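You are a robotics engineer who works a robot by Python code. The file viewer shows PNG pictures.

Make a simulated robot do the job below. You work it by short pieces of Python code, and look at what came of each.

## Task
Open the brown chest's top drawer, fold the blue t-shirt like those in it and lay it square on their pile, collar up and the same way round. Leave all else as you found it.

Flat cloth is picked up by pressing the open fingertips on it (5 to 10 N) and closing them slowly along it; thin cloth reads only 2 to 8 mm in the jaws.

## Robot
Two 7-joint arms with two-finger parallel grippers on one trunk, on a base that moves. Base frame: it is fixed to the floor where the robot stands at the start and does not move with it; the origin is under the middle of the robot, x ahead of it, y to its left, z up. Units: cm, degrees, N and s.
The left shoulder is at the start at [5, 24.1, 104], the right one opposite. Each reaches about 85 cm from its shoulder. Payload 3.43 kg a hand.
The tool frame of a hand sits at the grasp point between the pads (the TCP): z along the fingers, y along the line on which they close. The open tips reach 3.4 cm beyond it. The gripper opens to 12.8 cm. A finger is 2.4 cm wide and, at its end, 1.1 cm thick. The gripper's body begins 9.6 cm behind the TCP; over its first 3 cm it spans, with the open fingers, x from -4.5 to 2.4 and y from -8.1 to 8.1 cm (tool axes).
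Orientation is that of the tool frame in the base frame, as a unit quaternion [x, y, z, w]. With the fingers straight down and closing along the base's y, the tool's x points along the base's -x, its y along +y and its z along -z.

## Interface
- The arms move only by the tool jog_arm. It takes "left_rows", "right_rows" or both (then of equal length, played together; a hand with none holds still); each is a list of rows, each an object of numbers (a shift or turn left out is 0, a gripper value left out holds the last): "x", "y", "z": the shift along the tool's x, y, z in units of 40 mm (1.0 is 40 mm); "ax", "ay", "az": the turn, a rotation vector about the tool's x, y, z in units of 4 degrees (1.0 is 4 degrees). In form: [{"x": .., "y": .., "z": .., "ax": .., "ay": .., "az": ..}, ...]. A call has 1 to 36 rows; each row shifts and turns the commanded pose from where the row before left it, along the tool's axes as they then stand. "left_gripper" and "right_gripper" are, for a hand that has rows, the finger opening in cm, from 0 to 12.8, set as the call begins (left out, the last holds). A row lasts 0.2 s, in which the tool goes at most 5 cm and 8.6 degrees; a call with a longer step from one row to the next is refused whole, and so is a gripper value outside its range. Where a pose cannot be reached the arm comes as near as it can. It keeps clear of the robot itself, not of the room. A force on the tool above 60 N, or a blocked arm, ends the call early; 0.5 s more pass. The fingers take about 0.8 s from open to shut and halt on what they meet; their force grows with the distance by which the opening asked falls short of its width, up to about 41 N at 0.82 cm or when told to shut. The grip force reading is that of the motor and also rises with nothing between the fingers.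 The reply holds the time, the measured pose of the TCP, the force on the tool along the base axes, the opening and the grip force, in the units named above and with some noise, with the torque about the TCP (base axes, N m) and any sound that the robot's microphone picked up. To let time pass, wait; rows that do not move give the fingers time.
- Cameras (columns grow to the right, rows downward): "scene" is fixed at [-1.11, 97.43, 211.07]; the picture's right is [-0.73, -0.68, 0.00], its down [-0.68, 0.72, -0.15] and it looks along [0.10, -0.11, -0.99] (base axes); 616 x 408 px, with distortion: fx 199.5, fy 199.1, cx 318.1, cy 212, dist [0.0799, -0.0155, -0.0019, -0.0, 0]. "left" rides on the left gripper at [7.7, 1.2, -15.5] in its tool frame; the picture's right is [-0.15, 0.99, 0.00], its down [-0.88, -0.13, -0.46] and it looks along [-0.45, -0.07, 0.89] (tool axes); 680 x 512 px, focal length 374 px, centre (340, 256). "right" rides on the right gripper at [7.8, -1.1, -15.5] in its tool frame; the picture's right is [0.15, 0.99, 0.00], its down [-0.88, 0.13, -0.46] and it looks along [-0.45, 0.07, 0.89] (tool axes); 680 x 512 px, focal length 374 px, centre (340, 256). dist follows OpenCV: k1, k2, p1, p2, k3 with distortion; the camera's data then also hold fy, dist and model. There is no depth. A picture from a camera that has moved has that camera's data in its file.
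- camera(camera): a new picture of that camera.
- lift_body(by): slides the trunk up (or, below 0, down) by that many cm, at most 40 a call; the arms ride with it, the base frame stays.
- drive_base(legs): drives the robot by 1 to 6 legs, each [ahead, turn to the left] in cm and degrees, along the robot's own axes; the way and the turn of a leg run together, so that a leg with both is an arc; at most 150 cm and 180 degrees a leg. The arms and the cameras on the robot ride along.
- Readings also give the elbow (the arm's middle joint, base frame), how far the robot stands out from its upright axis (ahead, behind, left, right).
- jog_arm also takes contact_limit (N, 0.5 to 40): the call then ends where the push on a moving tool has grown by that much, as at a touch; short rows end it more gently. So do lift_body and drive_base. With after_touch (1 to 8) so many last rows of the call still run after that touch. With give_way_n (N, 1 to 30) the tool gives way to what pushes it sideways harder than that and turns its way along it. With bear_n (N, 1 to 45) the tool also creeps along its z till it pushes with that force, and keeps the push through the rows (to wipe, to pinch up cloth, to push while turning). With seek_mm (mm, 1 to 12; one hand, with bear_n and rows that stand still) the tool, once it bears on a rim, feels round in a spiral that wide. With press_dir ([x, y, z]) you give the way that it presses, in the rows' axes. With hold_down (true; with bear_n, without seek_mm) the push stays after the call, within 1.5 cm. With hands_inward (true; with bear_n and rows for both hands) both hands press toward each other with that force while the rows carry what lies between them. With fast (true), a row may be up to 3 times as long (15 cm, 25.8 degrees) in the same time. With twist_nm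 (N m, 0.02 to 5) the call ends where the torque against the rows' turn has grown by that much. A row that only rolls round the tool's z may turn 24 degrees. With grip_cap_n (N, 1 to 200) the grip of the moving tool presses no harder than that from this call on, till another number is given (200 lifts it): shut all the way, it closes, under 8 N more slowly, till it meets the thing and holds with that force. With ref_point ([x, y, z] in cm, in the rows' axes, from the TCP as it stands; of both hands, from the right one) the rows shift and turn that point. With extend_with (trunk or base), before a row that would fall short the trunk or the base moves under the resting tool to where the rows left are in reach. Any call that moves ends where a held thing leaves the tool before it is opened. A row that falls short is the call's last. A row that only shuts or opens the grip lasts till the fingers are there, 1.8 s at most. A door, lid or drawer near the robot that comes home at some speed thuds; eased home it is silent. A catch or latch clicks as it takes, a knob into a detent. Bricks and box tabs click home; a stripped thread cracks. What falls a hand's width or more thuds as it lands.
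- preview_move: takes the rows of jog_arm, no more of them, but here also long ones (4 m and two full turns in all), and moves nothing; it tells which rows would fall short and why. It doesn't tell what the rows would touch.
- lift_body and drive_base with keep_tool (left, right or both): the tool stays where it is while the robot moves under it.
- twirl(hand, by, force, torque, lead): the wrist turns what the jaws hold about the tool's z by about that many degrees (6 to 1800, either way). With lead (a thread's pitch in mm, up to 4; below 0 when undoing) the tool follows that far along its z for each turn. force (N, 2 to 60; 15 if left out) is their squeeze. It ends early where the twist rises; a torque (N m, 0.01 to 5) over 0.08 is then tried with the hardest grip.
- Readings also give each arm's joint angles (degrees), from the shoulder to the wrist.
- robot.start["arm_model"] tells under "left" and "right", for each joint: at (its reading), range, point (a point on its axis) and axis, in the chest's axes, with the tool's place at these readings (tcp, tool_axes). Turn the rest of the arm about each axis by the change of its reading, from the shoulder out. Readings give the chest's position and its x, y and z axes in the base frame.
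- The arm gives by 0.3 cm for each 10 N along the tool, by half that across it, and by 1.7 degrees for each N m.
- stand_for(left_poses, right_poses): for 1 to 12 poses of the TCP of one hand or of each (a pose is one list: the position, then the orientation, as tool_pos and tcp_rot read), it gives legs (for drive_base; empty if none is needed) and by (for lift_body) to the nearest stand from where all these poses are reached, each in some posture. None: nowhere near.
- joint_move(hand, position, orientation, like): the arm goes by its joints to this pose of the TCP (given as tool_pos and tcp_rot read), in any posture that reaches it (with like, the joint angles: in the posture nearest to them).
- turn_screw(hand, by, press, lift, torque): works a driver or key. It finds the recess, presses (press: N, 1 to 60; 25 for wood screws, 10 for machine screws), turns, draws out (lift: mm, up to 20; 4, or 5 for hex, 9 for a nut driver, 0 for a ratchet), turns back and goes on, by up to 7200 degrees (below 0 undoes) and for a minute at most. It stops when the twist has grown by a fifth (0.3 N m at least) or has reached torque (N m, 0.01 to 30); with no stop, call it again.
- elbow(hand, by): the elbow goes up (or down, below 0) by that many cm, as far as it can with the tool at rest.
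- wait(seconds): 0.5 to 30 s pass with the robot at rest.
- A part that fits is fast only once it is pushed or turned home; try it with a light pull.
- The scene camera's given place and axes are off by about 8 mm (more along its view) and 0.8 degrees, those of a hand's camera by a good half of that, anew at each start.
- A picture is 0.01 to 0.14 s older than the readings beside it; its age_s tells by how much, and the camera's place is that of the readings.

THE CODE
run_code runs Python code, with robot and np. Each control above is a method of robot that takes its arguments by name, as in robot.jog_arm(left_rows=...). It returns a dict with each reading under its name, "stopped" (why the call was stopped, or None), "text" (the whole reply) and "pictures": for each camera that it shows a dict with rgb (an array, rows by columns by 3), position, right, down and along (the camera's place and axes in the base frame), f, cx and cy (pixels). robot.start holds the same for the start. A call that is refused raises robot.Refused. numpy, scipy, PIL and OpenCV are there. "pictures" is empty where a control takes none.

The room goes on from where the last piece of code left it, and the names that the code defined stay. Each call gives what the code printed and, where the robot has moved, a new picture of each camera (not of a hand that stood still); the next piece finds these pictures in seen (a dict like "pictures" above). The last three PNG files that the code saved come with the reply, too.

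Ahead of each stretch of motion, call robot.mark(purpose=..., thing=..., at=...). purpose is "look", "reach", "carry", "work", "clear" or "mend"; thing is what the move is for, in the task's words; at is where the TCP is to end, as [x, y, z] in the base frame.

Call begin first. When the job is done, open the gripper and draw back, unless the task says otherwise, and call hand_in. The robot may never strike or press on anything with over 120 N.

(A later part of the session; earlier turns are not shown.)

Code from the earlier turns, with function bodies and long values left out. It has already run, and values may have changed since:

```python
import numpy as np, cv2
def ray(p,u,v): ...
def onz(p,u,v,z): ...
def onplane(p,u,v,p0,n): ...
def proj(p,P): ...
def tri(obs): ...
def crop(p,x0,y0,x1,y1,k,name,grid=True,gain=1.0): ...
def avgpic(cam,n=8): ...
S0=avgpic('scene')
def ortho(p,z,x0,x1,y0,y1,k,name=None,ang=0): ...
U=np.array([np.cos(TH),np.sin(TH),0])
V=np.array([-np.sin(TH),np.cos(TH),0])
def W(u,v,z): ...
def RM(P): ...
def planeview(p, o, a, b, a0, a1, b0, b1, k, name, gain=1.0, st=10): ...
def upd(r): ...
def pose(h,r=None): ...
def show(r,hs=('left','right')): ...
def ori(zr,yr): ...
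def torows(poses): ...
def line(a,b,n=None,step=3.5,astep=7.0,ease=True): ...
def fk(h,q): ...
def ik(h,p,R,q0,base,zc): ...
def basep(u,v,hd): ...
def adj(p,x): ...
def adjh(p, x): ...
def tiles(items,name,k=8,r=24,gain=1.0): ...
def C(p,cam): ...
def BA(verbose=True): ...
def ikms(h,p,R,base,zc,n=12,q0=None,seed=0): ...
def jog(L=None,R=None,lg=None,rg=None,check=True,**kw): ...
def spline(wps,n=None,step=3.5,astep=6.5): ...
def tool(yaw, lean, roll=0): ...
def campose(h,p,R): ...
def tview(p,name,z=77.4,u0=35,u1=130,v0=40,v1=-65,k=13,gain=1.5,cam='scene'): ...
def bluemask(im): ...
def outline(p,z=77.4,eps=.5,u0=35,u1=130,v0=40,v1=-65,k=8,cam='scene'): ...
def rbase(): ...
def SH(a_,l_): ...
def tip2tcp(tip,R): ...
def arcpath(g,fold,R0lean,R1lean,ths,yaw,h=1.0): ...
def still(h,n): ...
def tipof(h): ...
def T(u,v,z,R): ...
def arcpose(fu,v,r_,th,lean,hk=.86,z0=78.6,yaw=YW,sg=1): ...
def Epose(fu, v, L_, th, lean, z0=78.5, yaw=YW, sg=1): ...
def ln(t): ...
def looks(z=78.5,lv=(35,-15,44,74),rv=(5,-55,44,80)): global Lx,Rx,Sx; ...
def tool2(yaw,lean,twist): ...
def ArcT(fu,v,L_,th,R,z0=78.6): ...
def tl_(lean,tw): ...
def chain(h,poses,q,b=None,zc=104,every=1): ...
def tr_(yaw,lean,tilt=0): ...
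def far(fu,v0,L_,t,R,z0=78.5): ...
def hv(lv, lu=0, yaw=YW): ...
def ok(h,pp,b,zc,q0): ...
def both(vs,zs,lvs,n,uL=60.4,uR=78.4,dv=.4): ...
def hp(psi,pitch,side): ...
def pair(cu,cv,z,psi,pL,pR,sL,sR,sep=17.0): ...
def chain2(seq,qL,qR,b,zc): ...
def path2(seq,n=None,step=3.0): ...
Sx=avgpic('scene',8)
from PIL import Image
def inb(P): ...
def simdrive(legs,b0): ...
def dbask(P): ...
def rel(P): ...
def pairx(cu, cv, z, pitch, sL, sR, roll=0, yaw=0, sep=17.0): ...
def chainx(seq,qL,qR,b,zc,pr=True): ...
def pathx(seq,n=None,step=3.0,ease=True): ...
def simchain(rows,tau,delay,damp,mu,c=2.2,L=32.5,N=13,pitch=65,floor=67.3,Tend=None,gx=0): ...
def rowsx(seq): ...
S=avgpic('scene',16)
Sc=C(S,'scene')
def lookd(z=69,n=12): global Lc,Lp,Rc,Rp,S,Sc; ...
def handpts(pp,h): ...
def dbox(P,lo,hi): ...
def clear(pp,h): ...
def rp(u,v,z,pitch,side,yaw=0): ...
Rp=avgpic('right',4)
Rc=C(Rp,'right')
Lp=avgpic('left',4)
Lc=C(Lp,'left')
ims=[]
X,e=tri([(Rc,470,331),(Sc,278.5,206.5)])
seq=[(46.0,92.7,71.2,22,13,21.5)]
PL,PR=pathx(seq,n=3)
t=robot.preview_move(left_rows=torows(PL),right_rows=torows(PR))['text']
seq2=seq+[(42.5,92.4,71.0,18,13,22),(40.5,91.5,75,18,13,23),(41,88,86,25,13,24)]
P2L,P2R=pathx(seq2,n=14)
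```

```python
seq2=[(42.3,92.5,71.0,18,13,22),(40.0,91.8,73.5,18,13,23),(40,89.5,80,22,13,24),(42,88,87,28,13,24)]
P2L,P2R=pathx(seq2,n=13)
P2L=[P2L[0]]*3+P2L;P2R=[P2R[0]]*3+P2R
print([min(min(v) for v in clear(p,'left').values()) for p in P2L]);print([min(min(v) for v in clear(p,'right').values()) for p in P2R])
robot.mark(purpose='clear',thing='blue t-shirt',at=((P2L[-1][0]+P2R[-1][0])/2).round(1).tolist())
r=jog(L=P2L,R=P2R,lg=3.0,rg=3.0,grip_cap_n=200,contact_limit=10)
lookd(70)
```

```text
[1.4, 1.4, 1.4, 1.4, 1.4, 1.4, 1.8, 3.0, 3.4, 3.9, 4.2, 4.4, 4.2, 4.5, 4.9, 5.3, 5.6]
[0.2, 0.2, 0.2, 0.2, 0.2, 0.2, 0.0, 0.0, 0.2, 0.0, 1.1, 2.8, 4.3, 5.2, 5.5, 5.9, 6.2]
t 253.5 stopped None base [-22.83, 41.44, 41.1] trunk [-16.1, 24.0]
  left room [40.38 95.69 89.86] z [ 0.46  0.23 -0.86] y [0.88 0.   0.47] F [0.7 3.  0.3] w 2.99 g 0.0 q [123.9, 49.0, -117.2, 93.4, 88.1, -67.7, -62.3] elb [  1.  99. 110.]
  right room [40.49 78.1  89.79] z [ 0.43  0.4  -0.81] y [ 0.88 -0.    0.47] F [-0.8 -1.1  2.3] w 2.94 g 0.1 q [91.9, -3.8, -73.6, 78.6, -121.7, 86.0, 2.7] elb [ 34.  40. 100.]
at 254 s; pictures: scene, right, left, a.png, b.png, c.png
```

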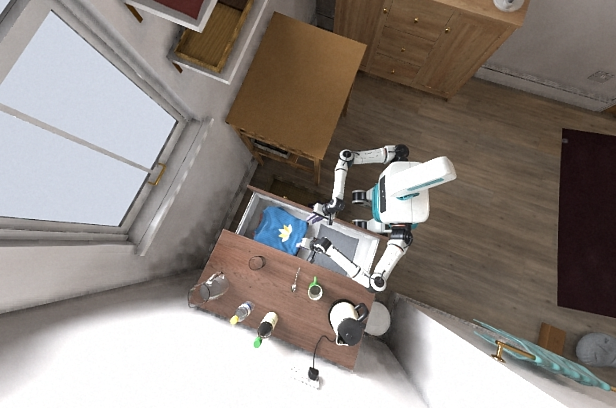

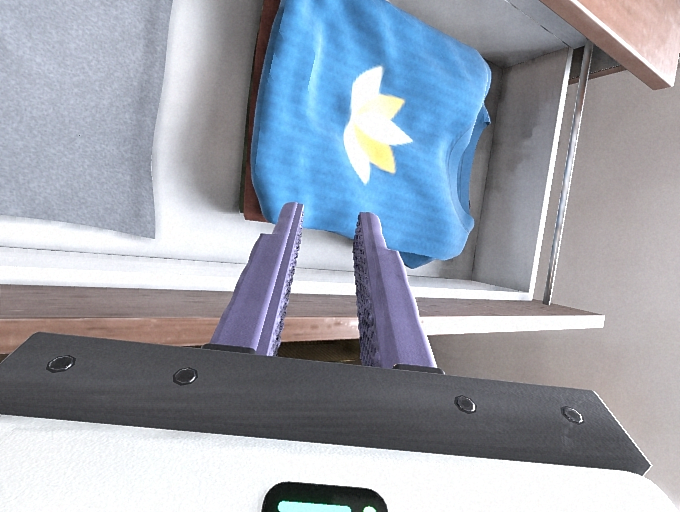

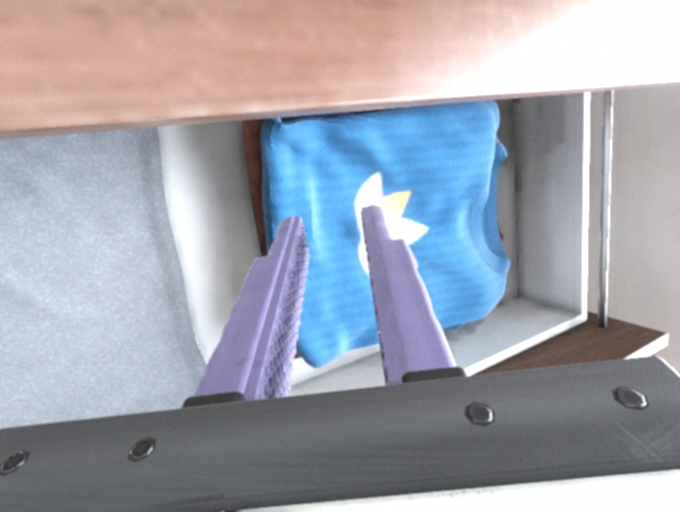

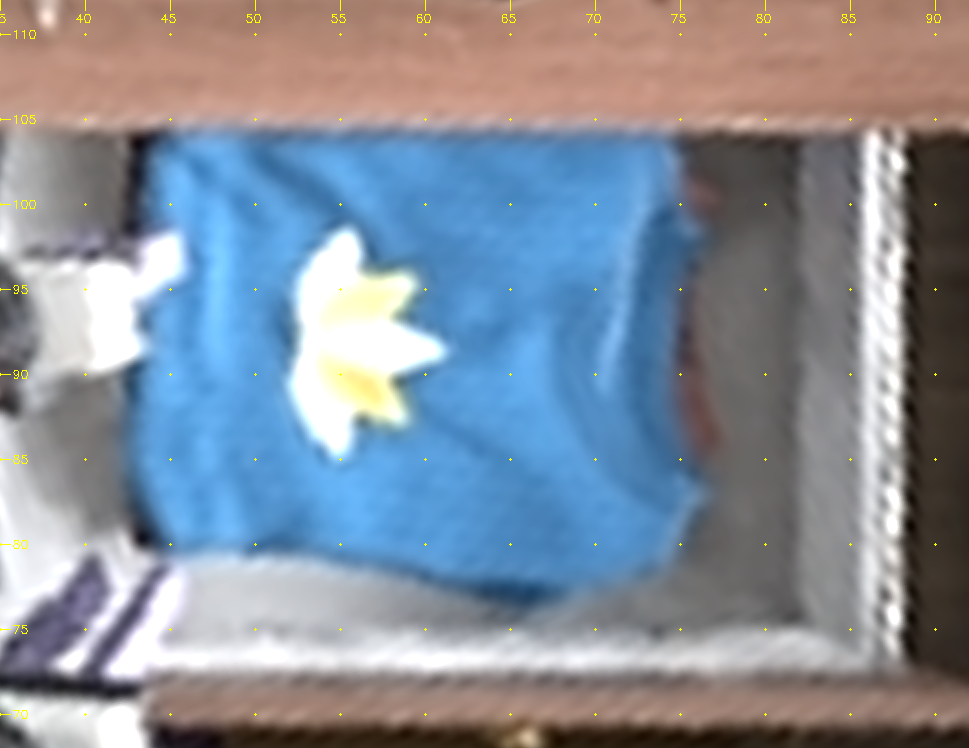

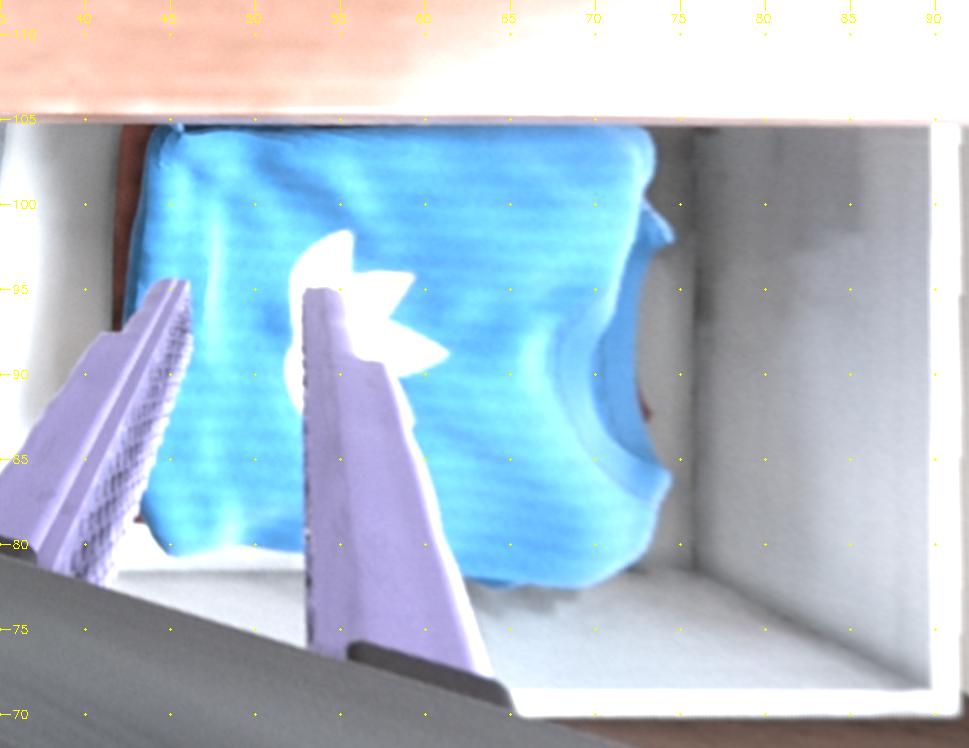

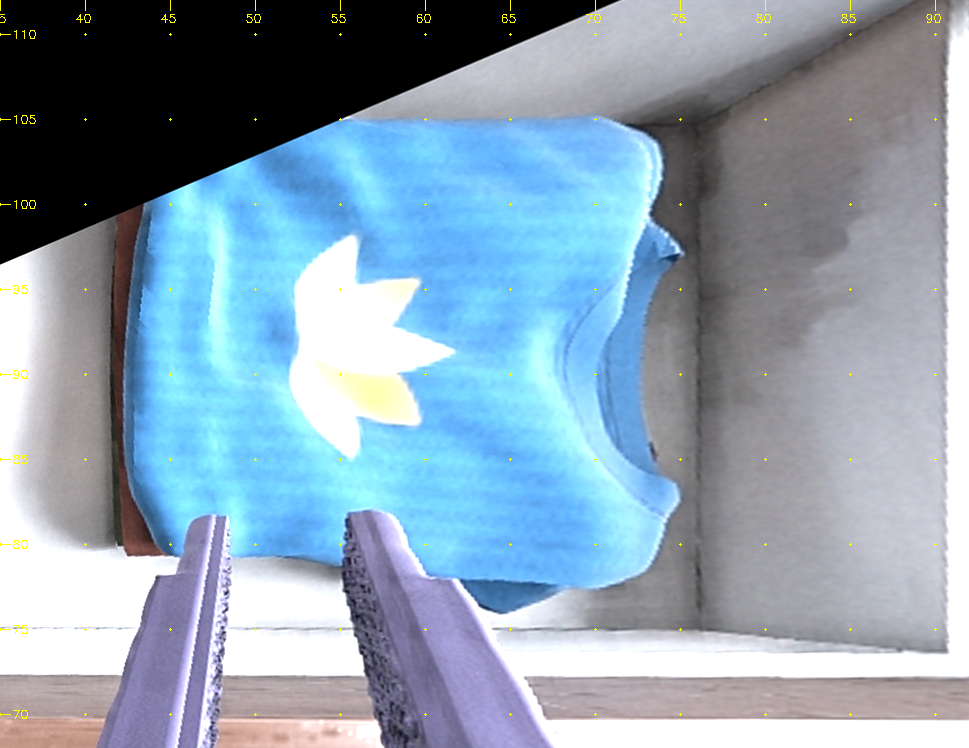

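```python
Rp=avgpic('right',10);Rc=C(Rp,'right');Lp=avgpic('left',10);Lc=C(Lp,'left')
crop(Rp,230,0,510,290,3.6,'a.png',gain=1.0);crop(Lp,235,85,525,380,3.5,'b.png',gain=1.0)
print(RM(Rc['position']),RM(Lc['position']))
def gray(p,z,k=8):
    im=planeview(p,W(0,0,z),U,V,38,82,72,108,k,None).astype(np.float32);g=np.log(im[...,0]+im[...,1]+20);return cv2.GaussianBlur(g,(0,0),1.0)-cv2.GaussianBlur(g,(0,0),7)
zs=np.arange(65,76,.25);sc=[]
for z in zs:
    a=gray(Rc,z);b_=gray(Lc,z);f=lambda x:cv2.GaussianBlur(x,(0,0),11)
    sc.append(f(a*b_)/np.sqrt(f(a*a)*f(b_*b_)+1e-10))
sc=np.array(sc);H=zs[sc.argmax(0)];Q=sc.max(0)
print('    '+' '.join('%5d'%u for u in range(44,78,3)))
for v in range(104,76,-3):
    print('%3d '%v+' '.join(('%5.1f'%H[int((108-v)*8),int((u-38)*8)] if Q[int((108-v)*8),int((u-38)*8)]>.5 else '    .') for u in range(44,78,3)))
```

```text
[ 31.57871743  79.22302793 105.38258582] [ 34.07014203  99.86037632 104.55733828]
       44    47    50    53    56    59    62    65    68    71    74    77
104     .     .     .     .     .     .     .     .     .  70.8  71.5     .
101     .     .     .     .     .     .     .  71.5     .     .  66.5  65.0
 98  65.0  65.0  69.2  68.5  69.0  69.2  71.2  71.5     .  68.8  66.5  65.0
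 95  67.2  71.8  68.8     .  69.0  69.0  69.5  70.2  69.8  68.2  66.8  70.2
 92     .     .     .     .     .  70.0  70.2  70.2  68.8  74.8  72.0  70.5
 89     .     .     .     .     .  70.5  70.5  71.2  75.8  75.2  73.0  70.5
 86     .  70.5     .     .     .     .  70.8  71.0  70.5  75.5  73.2  71.0
 83     .     .     .     .     .     .     .  72.5  70.8  75.0  73.5  71.5
 80     .     .  68.8     .     .     .     .     .     .  68.8  68.2  70.0
 77     .     .     .     .     .     .     .     .     .     .     .     .
at 254 s; pictures: a.png, b.png
```

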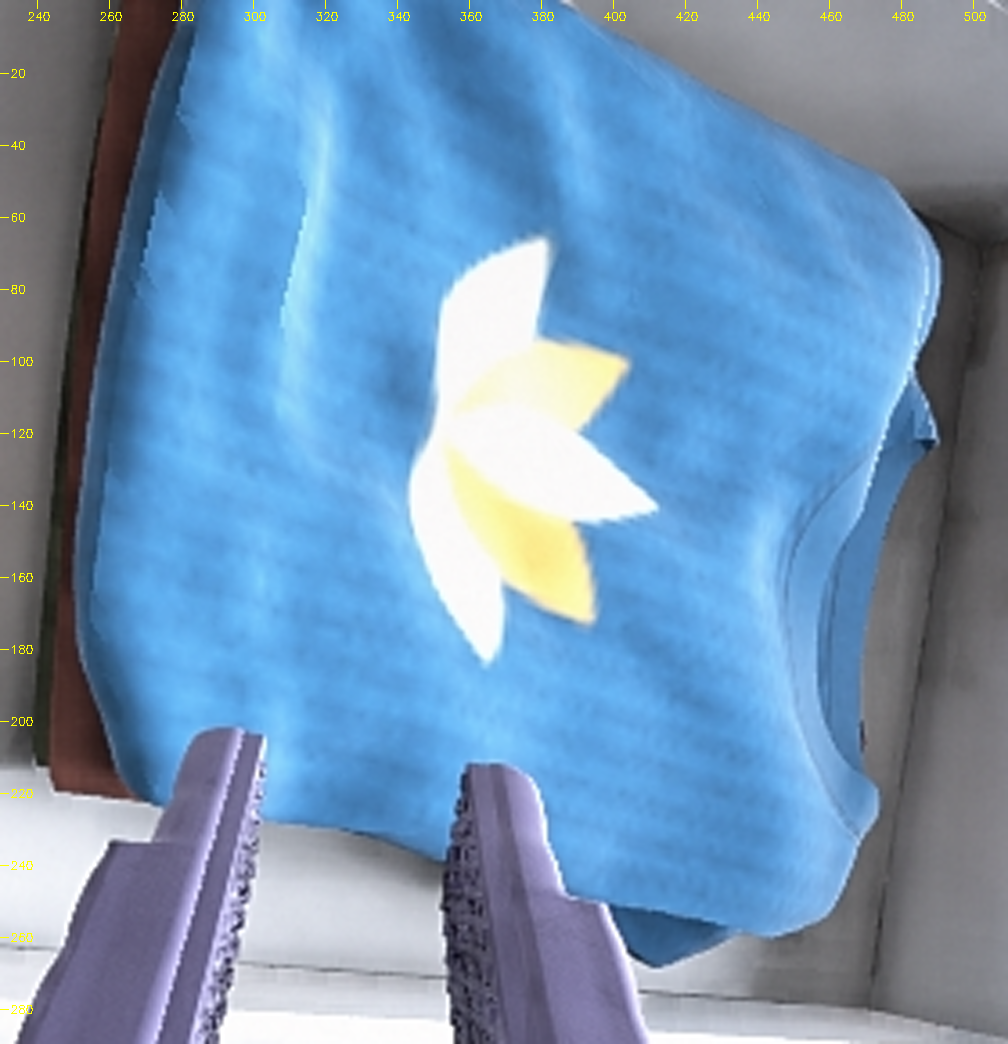

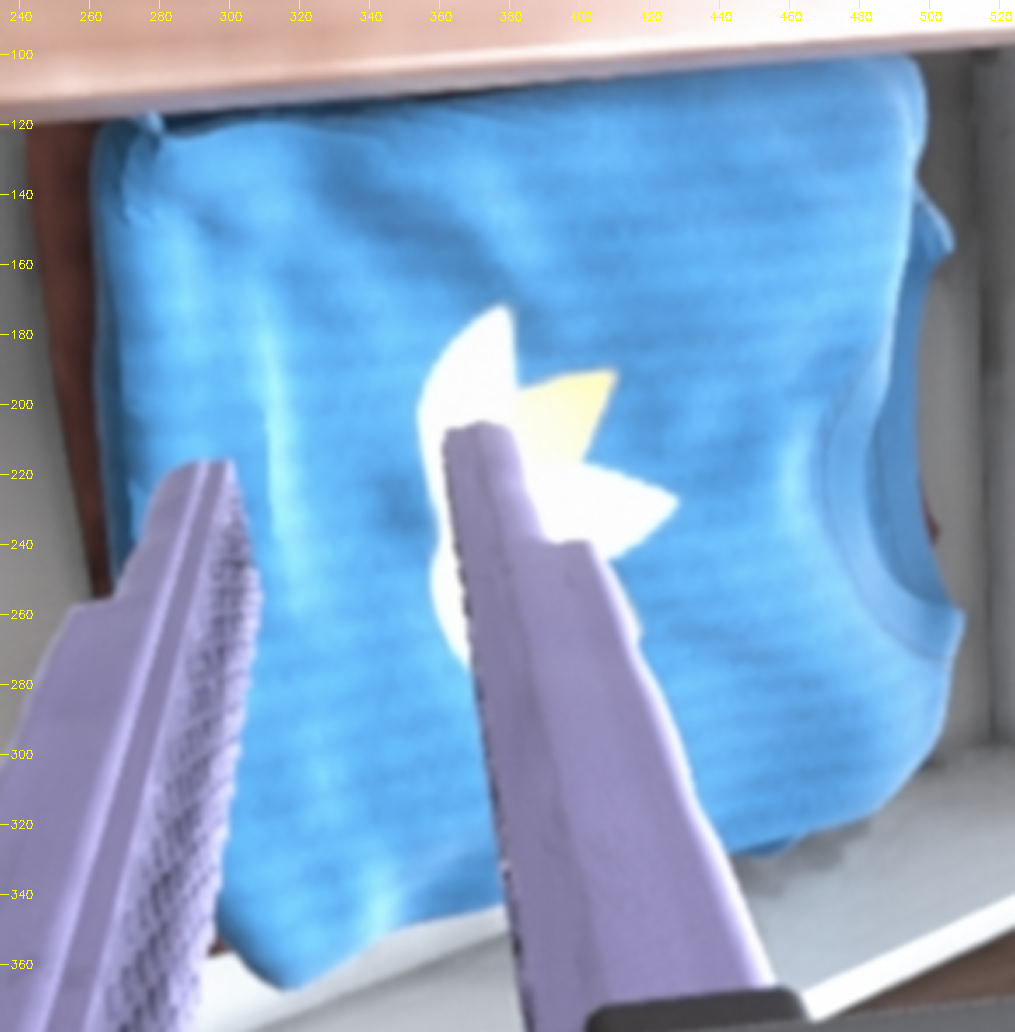

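```python
pts=np.float32([(43,84),(45,79.4),(52,79.4),(67,76),(72,77.6),(74.5,80),(76,83.2),(76.3,97.2),(74.5,103.5),(70,104.6),(45,104.7),(43.7,103)]);print(cv2.minAreaRect(pts))
eL=T(37,84,99,hp(-80,45,8));eR=T(42,58,99,hp(-75,45,18))
PL=line(pose('left'),eL,n=10);PR=line(pose('right'),eR,n=10)
# rise first, then draw back
PL=spline([pose('left'),T(41,93,94,hp(-87,34,12)),eL],n=10);PR=spline([pose('right'),T(42,73,95,hp(-85,35,22)),eR],n=10)
print([min(min(v) for v in clear(p,'left').values()) for p in PL]);print([min(min(v) for v in clear(p,'right').values()) for p in PR])
t=robot.preview_move(left_rows=torows(PL),right_rows=torows(PR))['text'];print(t)
if 'short' not in t:
    robot.mark(purpose='clear',thing='blue t-shirt',at=((PL[-1][0]+PR[-1][0])/2).round(1).tolist())
    r=jog(L=PL,R=PR,lg=8,rg=8)
    hd=np.radians(r['robot x, y, heading'][2])
    robot.mark(purpose='clear',thing='top drawer',at=((PL[-1][0]+PR[-1][0])/2-18*np.array([np.cos(hd),np.sin(hd),0])).round(1).tolist())
    r=upd(robot.drive_base(legs=[[-18,0]]));show(r);print(rbase())
S=avgpic('scene',16);Sc=C(S,'scene');planeview(Sc,W(0,0,69),U,V,-15,95,62,115,9,'a.png',gain=1.1,st=5)
A_=S0['rgb'];B_=S['rgb']
Image.fromarray(np.hstack([cv2.resize(x[150:400,170:420],None,fx=3,fy=3,interpolation=cv2.INTER_CUBIC) for x in (A_,B_)])).save('b.png')
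Image.fromarray(np.hstack([cv2.resize(x[150:400,170:420],None,fx=3,fy=3,interpolation=cv2.INTER_CUBIC) for x in (Sx['rgb'],B_)])).save('c.png')
```

```text
((59.64764404296875, 90.48970031738281), (28.657703399658203, 33.00956344604492), 88.77240753173828)
[5.6, 6.4, 8.2, 10.2, 12.1, 13.9, 15.7, 17.6, 18.5, 18.2, 18.0]
[6.2, 6.7, 8.4, 10.4, 12.0, 13.1, 14.5, 16.1, 17.7, 19.4, 20.4]
every row is in reach
t 256.0 stopped None base [-22.83, 41.45, 41.2] trunk [-16.1, 24.0]
  left room [ 34.74  83.18 101.42] z [ 0.67  0.26 -0.7 ] y [0.69 0.12 0.71] F [ 2.4  2.3 -1.4] w 8.03 g 0.0 q [140.5, 48.9, -110.0, 118.6, 84.3, -75.5, -26.6] elb [ -3.  97. 115.]
  right room [ 40.02  56.46 101.26] z [ 0.57  0.47 -0.67] y [0.68 0.18 0.71] F [ 0.3 -1.3  2.4] w 8.01 g 0.0 q [99.0, 32.9, -60.6, 121.9, -110.3, 96.7, -9.5] elb [ 37.  20. 104.]
t 257.7 stopped None base [-36.26, 29.33, 41.6] trunk [-16.1, 24.0]
  left room [ 17.83  77.39 101.38] z [ 0.66  0.27 -0.7 ] y [0.69 0.13 0.71] F [1.7 2.6 0.4] w 8.03 g 0.1 q [140.4, 49.0, -110.0, 118.6, 84.3, -75.4, -26.8] elb [-20.  91. 115.]
  right room [ 23.26  50.7  101.27] z [ 0.57  0.47 -0.67] y [0.68 0.19 0.71] F [-0.2 -0.9  2.1] w 8.01 g 0.0 q [99.1, 32.8, -60.7, 121.7, -110.3, 96.8, -9.5] elb [ 20.  15. 104.]
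[-22.63247518  40.77753753  19.6       ]
at 258 s; pictures: scene, right, left, a.png, b.png, c.png
```

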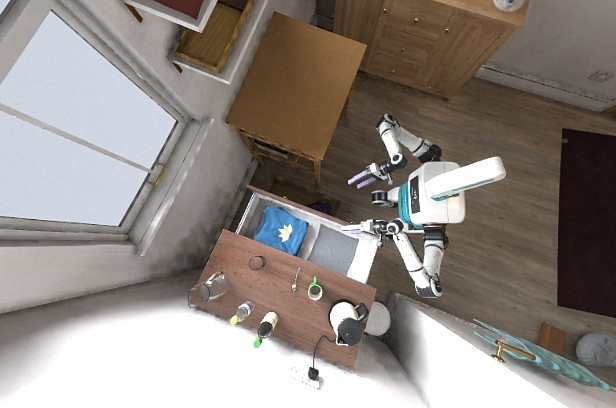

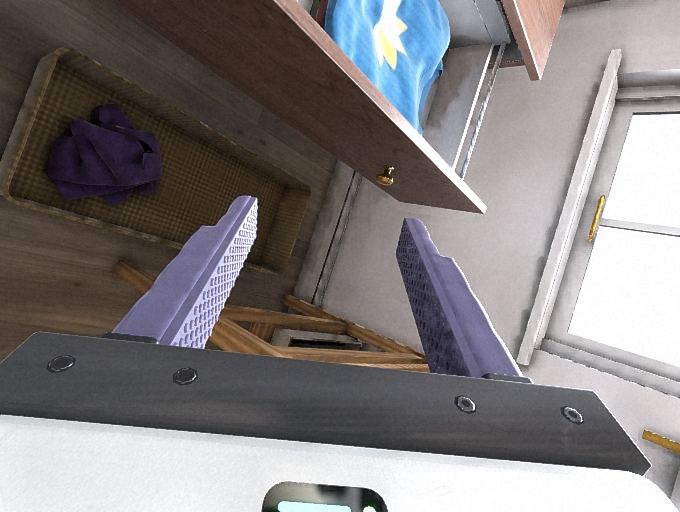

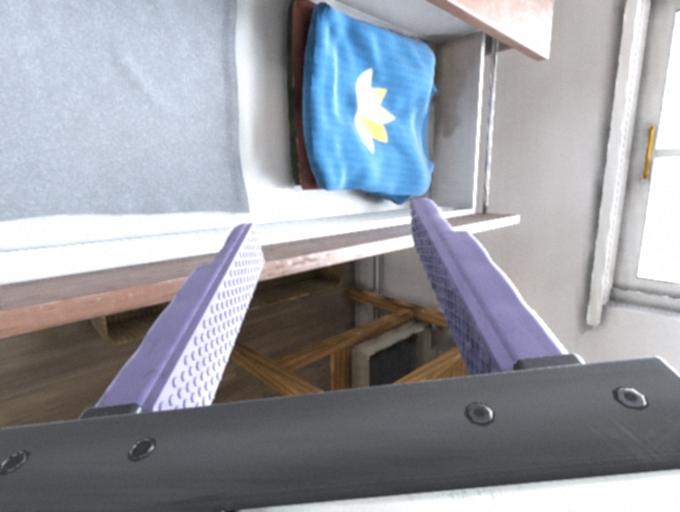

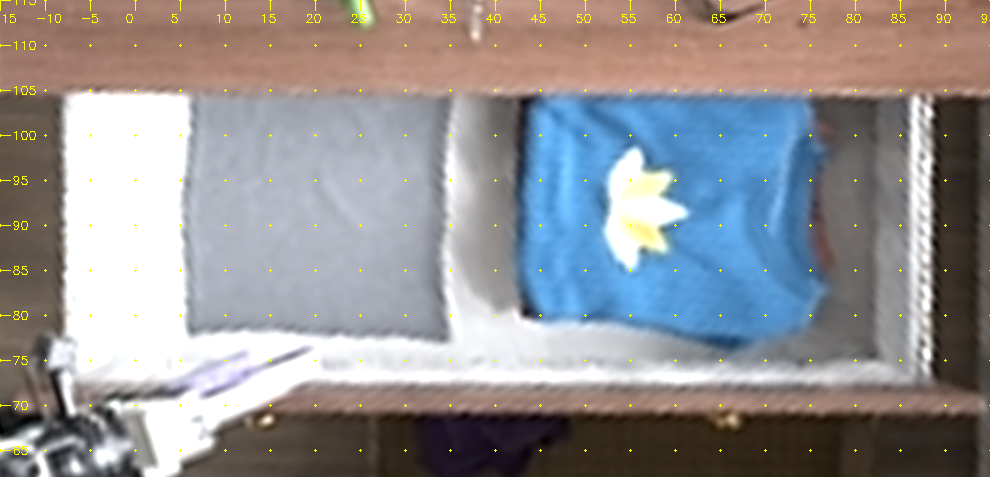

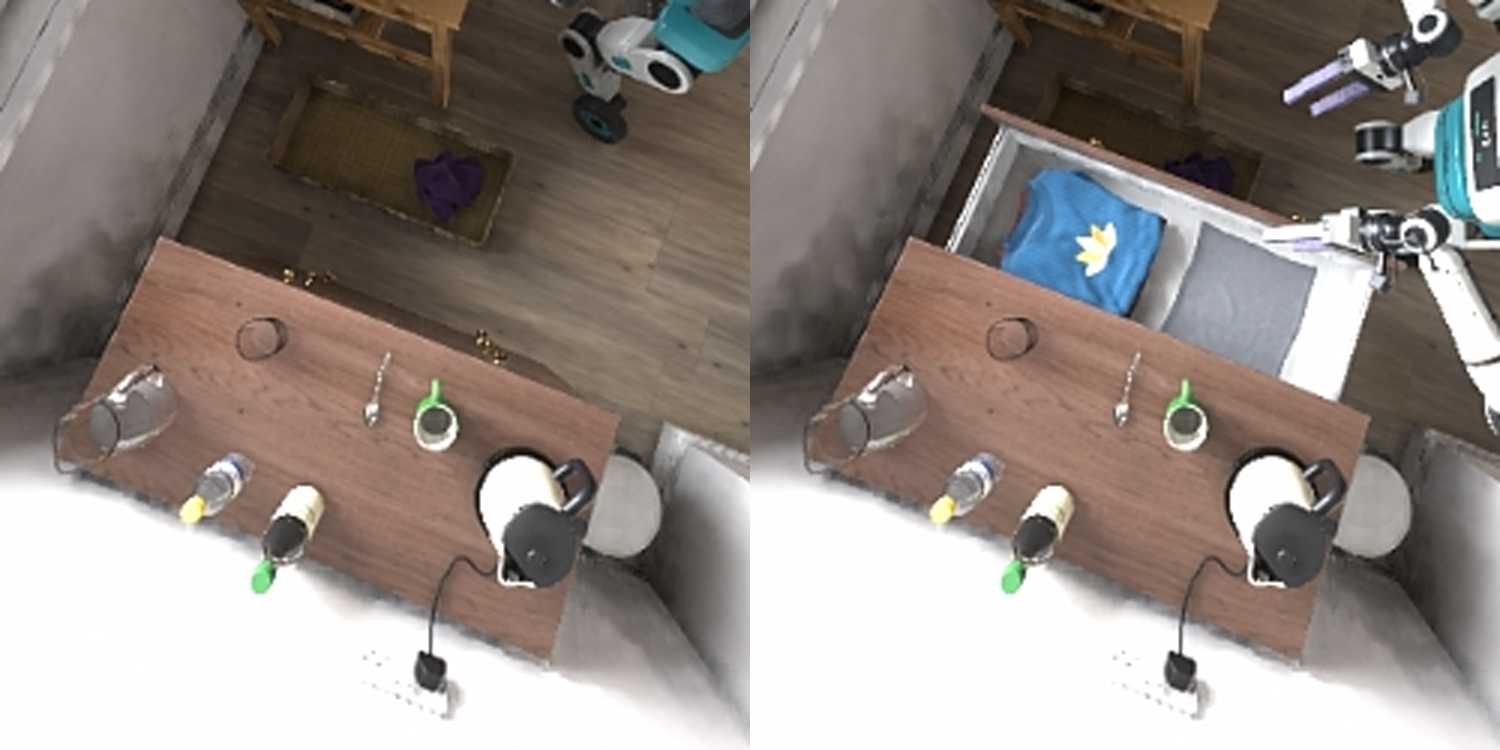

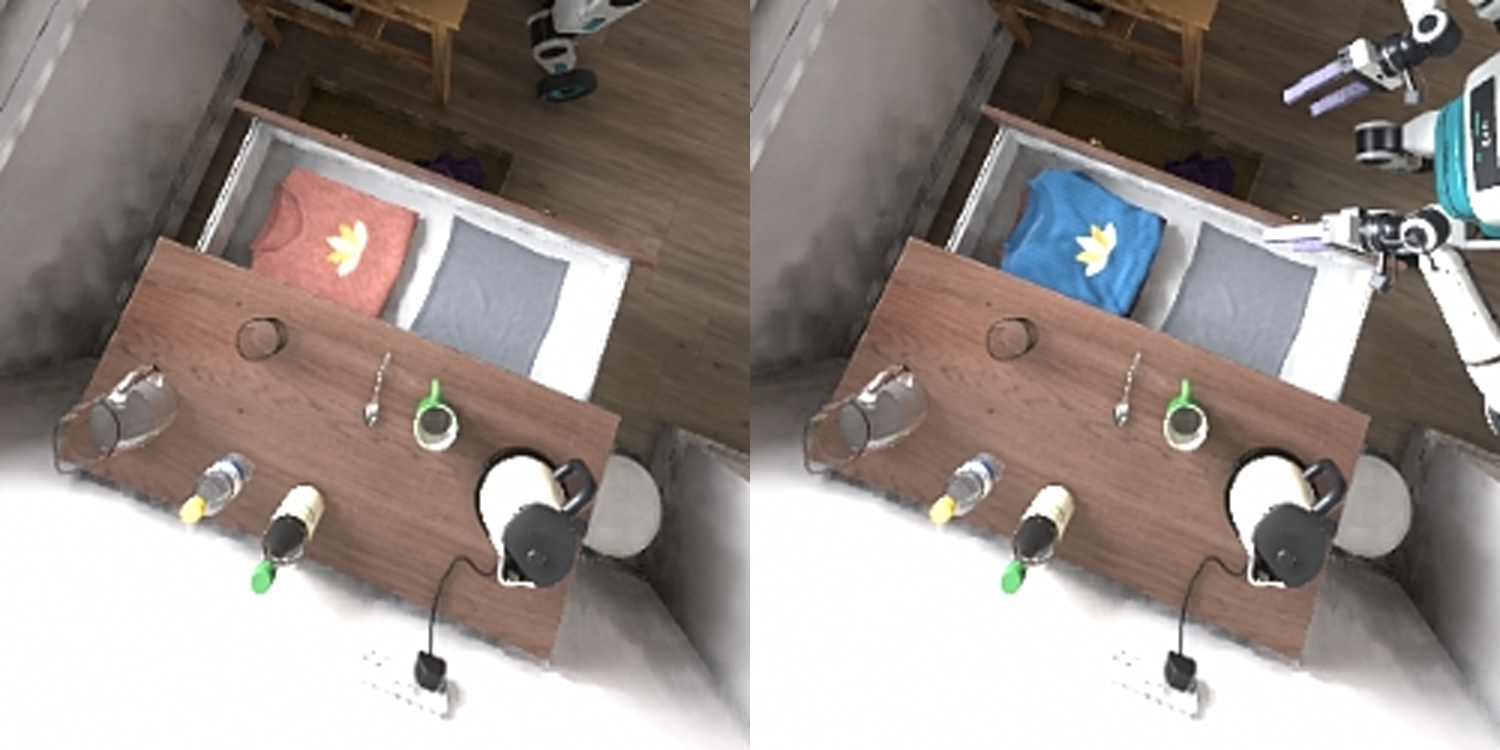

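```python
Lp=avgpic('left',12);Lc=C(Lp,'left');Rp=avgpic('right',12);Rc=C(Rp,'right')
crop(Lp,275,0,455,220,5,'a.png',gain=1.0)
planeview(Lc,W(0,0,68),U,V,35,90,70,112,17,'b.png',gain=1.0,st=5)
crop(Rp,300,0,470,150,6,'c.png',gain=1.0)
print(RM(Lc['position']).round(1))
```

```text
[  7.   81.1 113.3]
at 258 s; pictures: a.png, b.png, c.png
```

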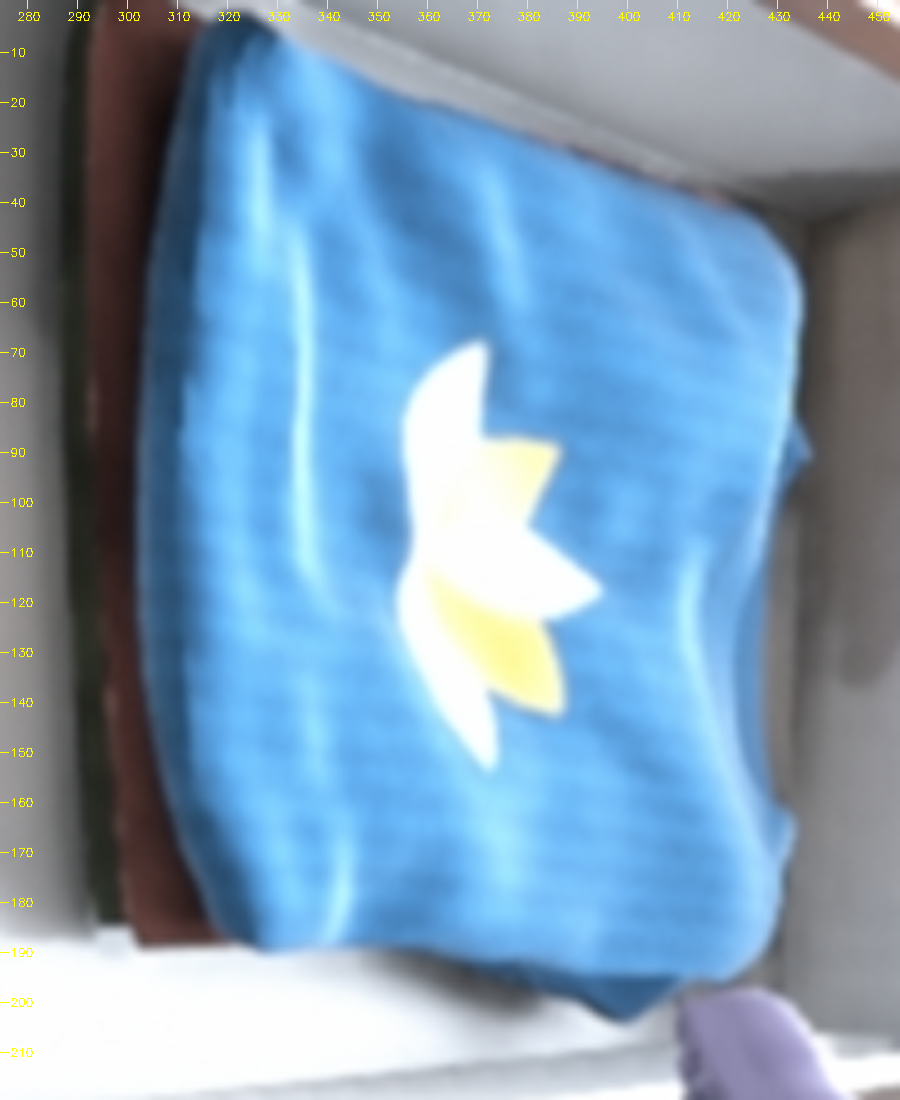

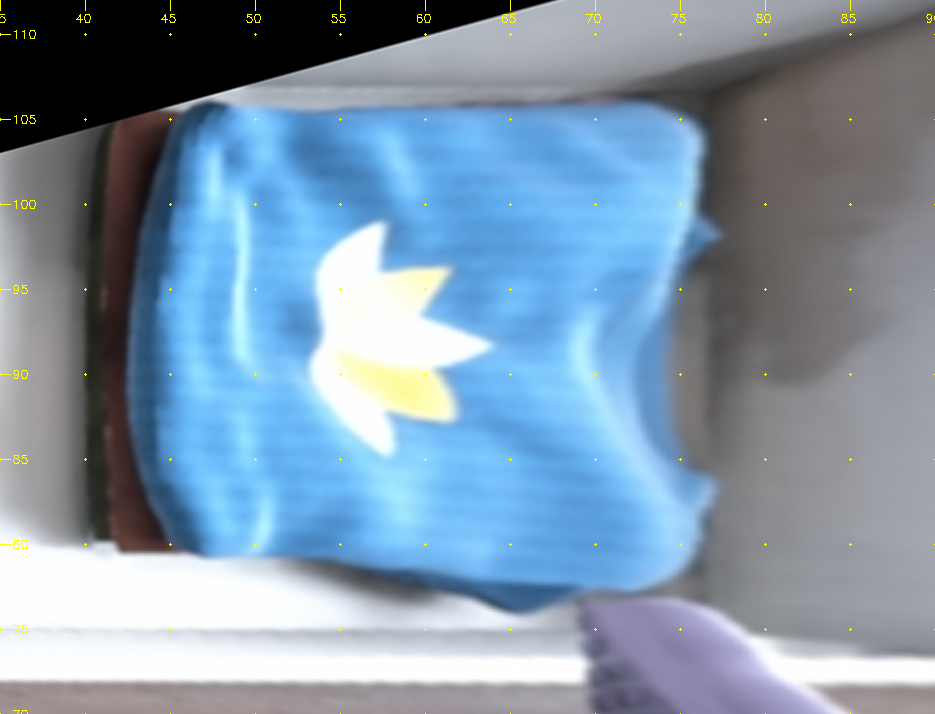

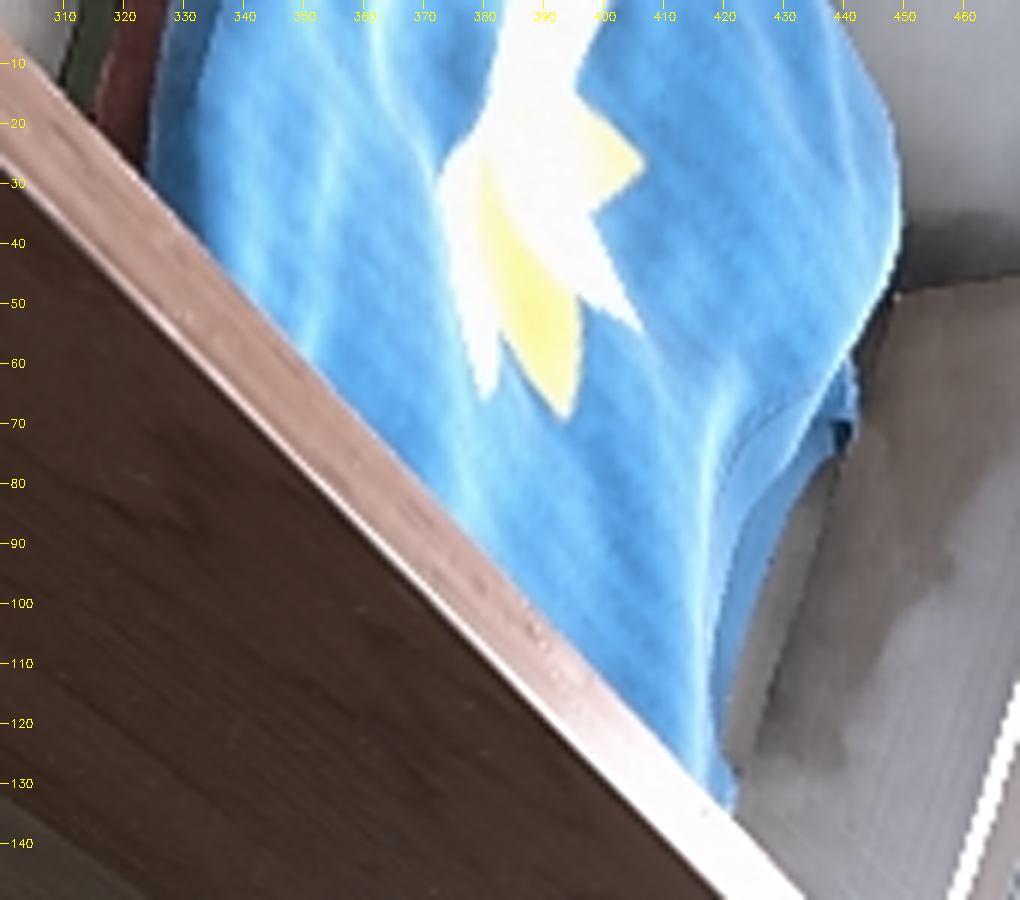

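Request:
hand_in()

```text
Handed in.
```

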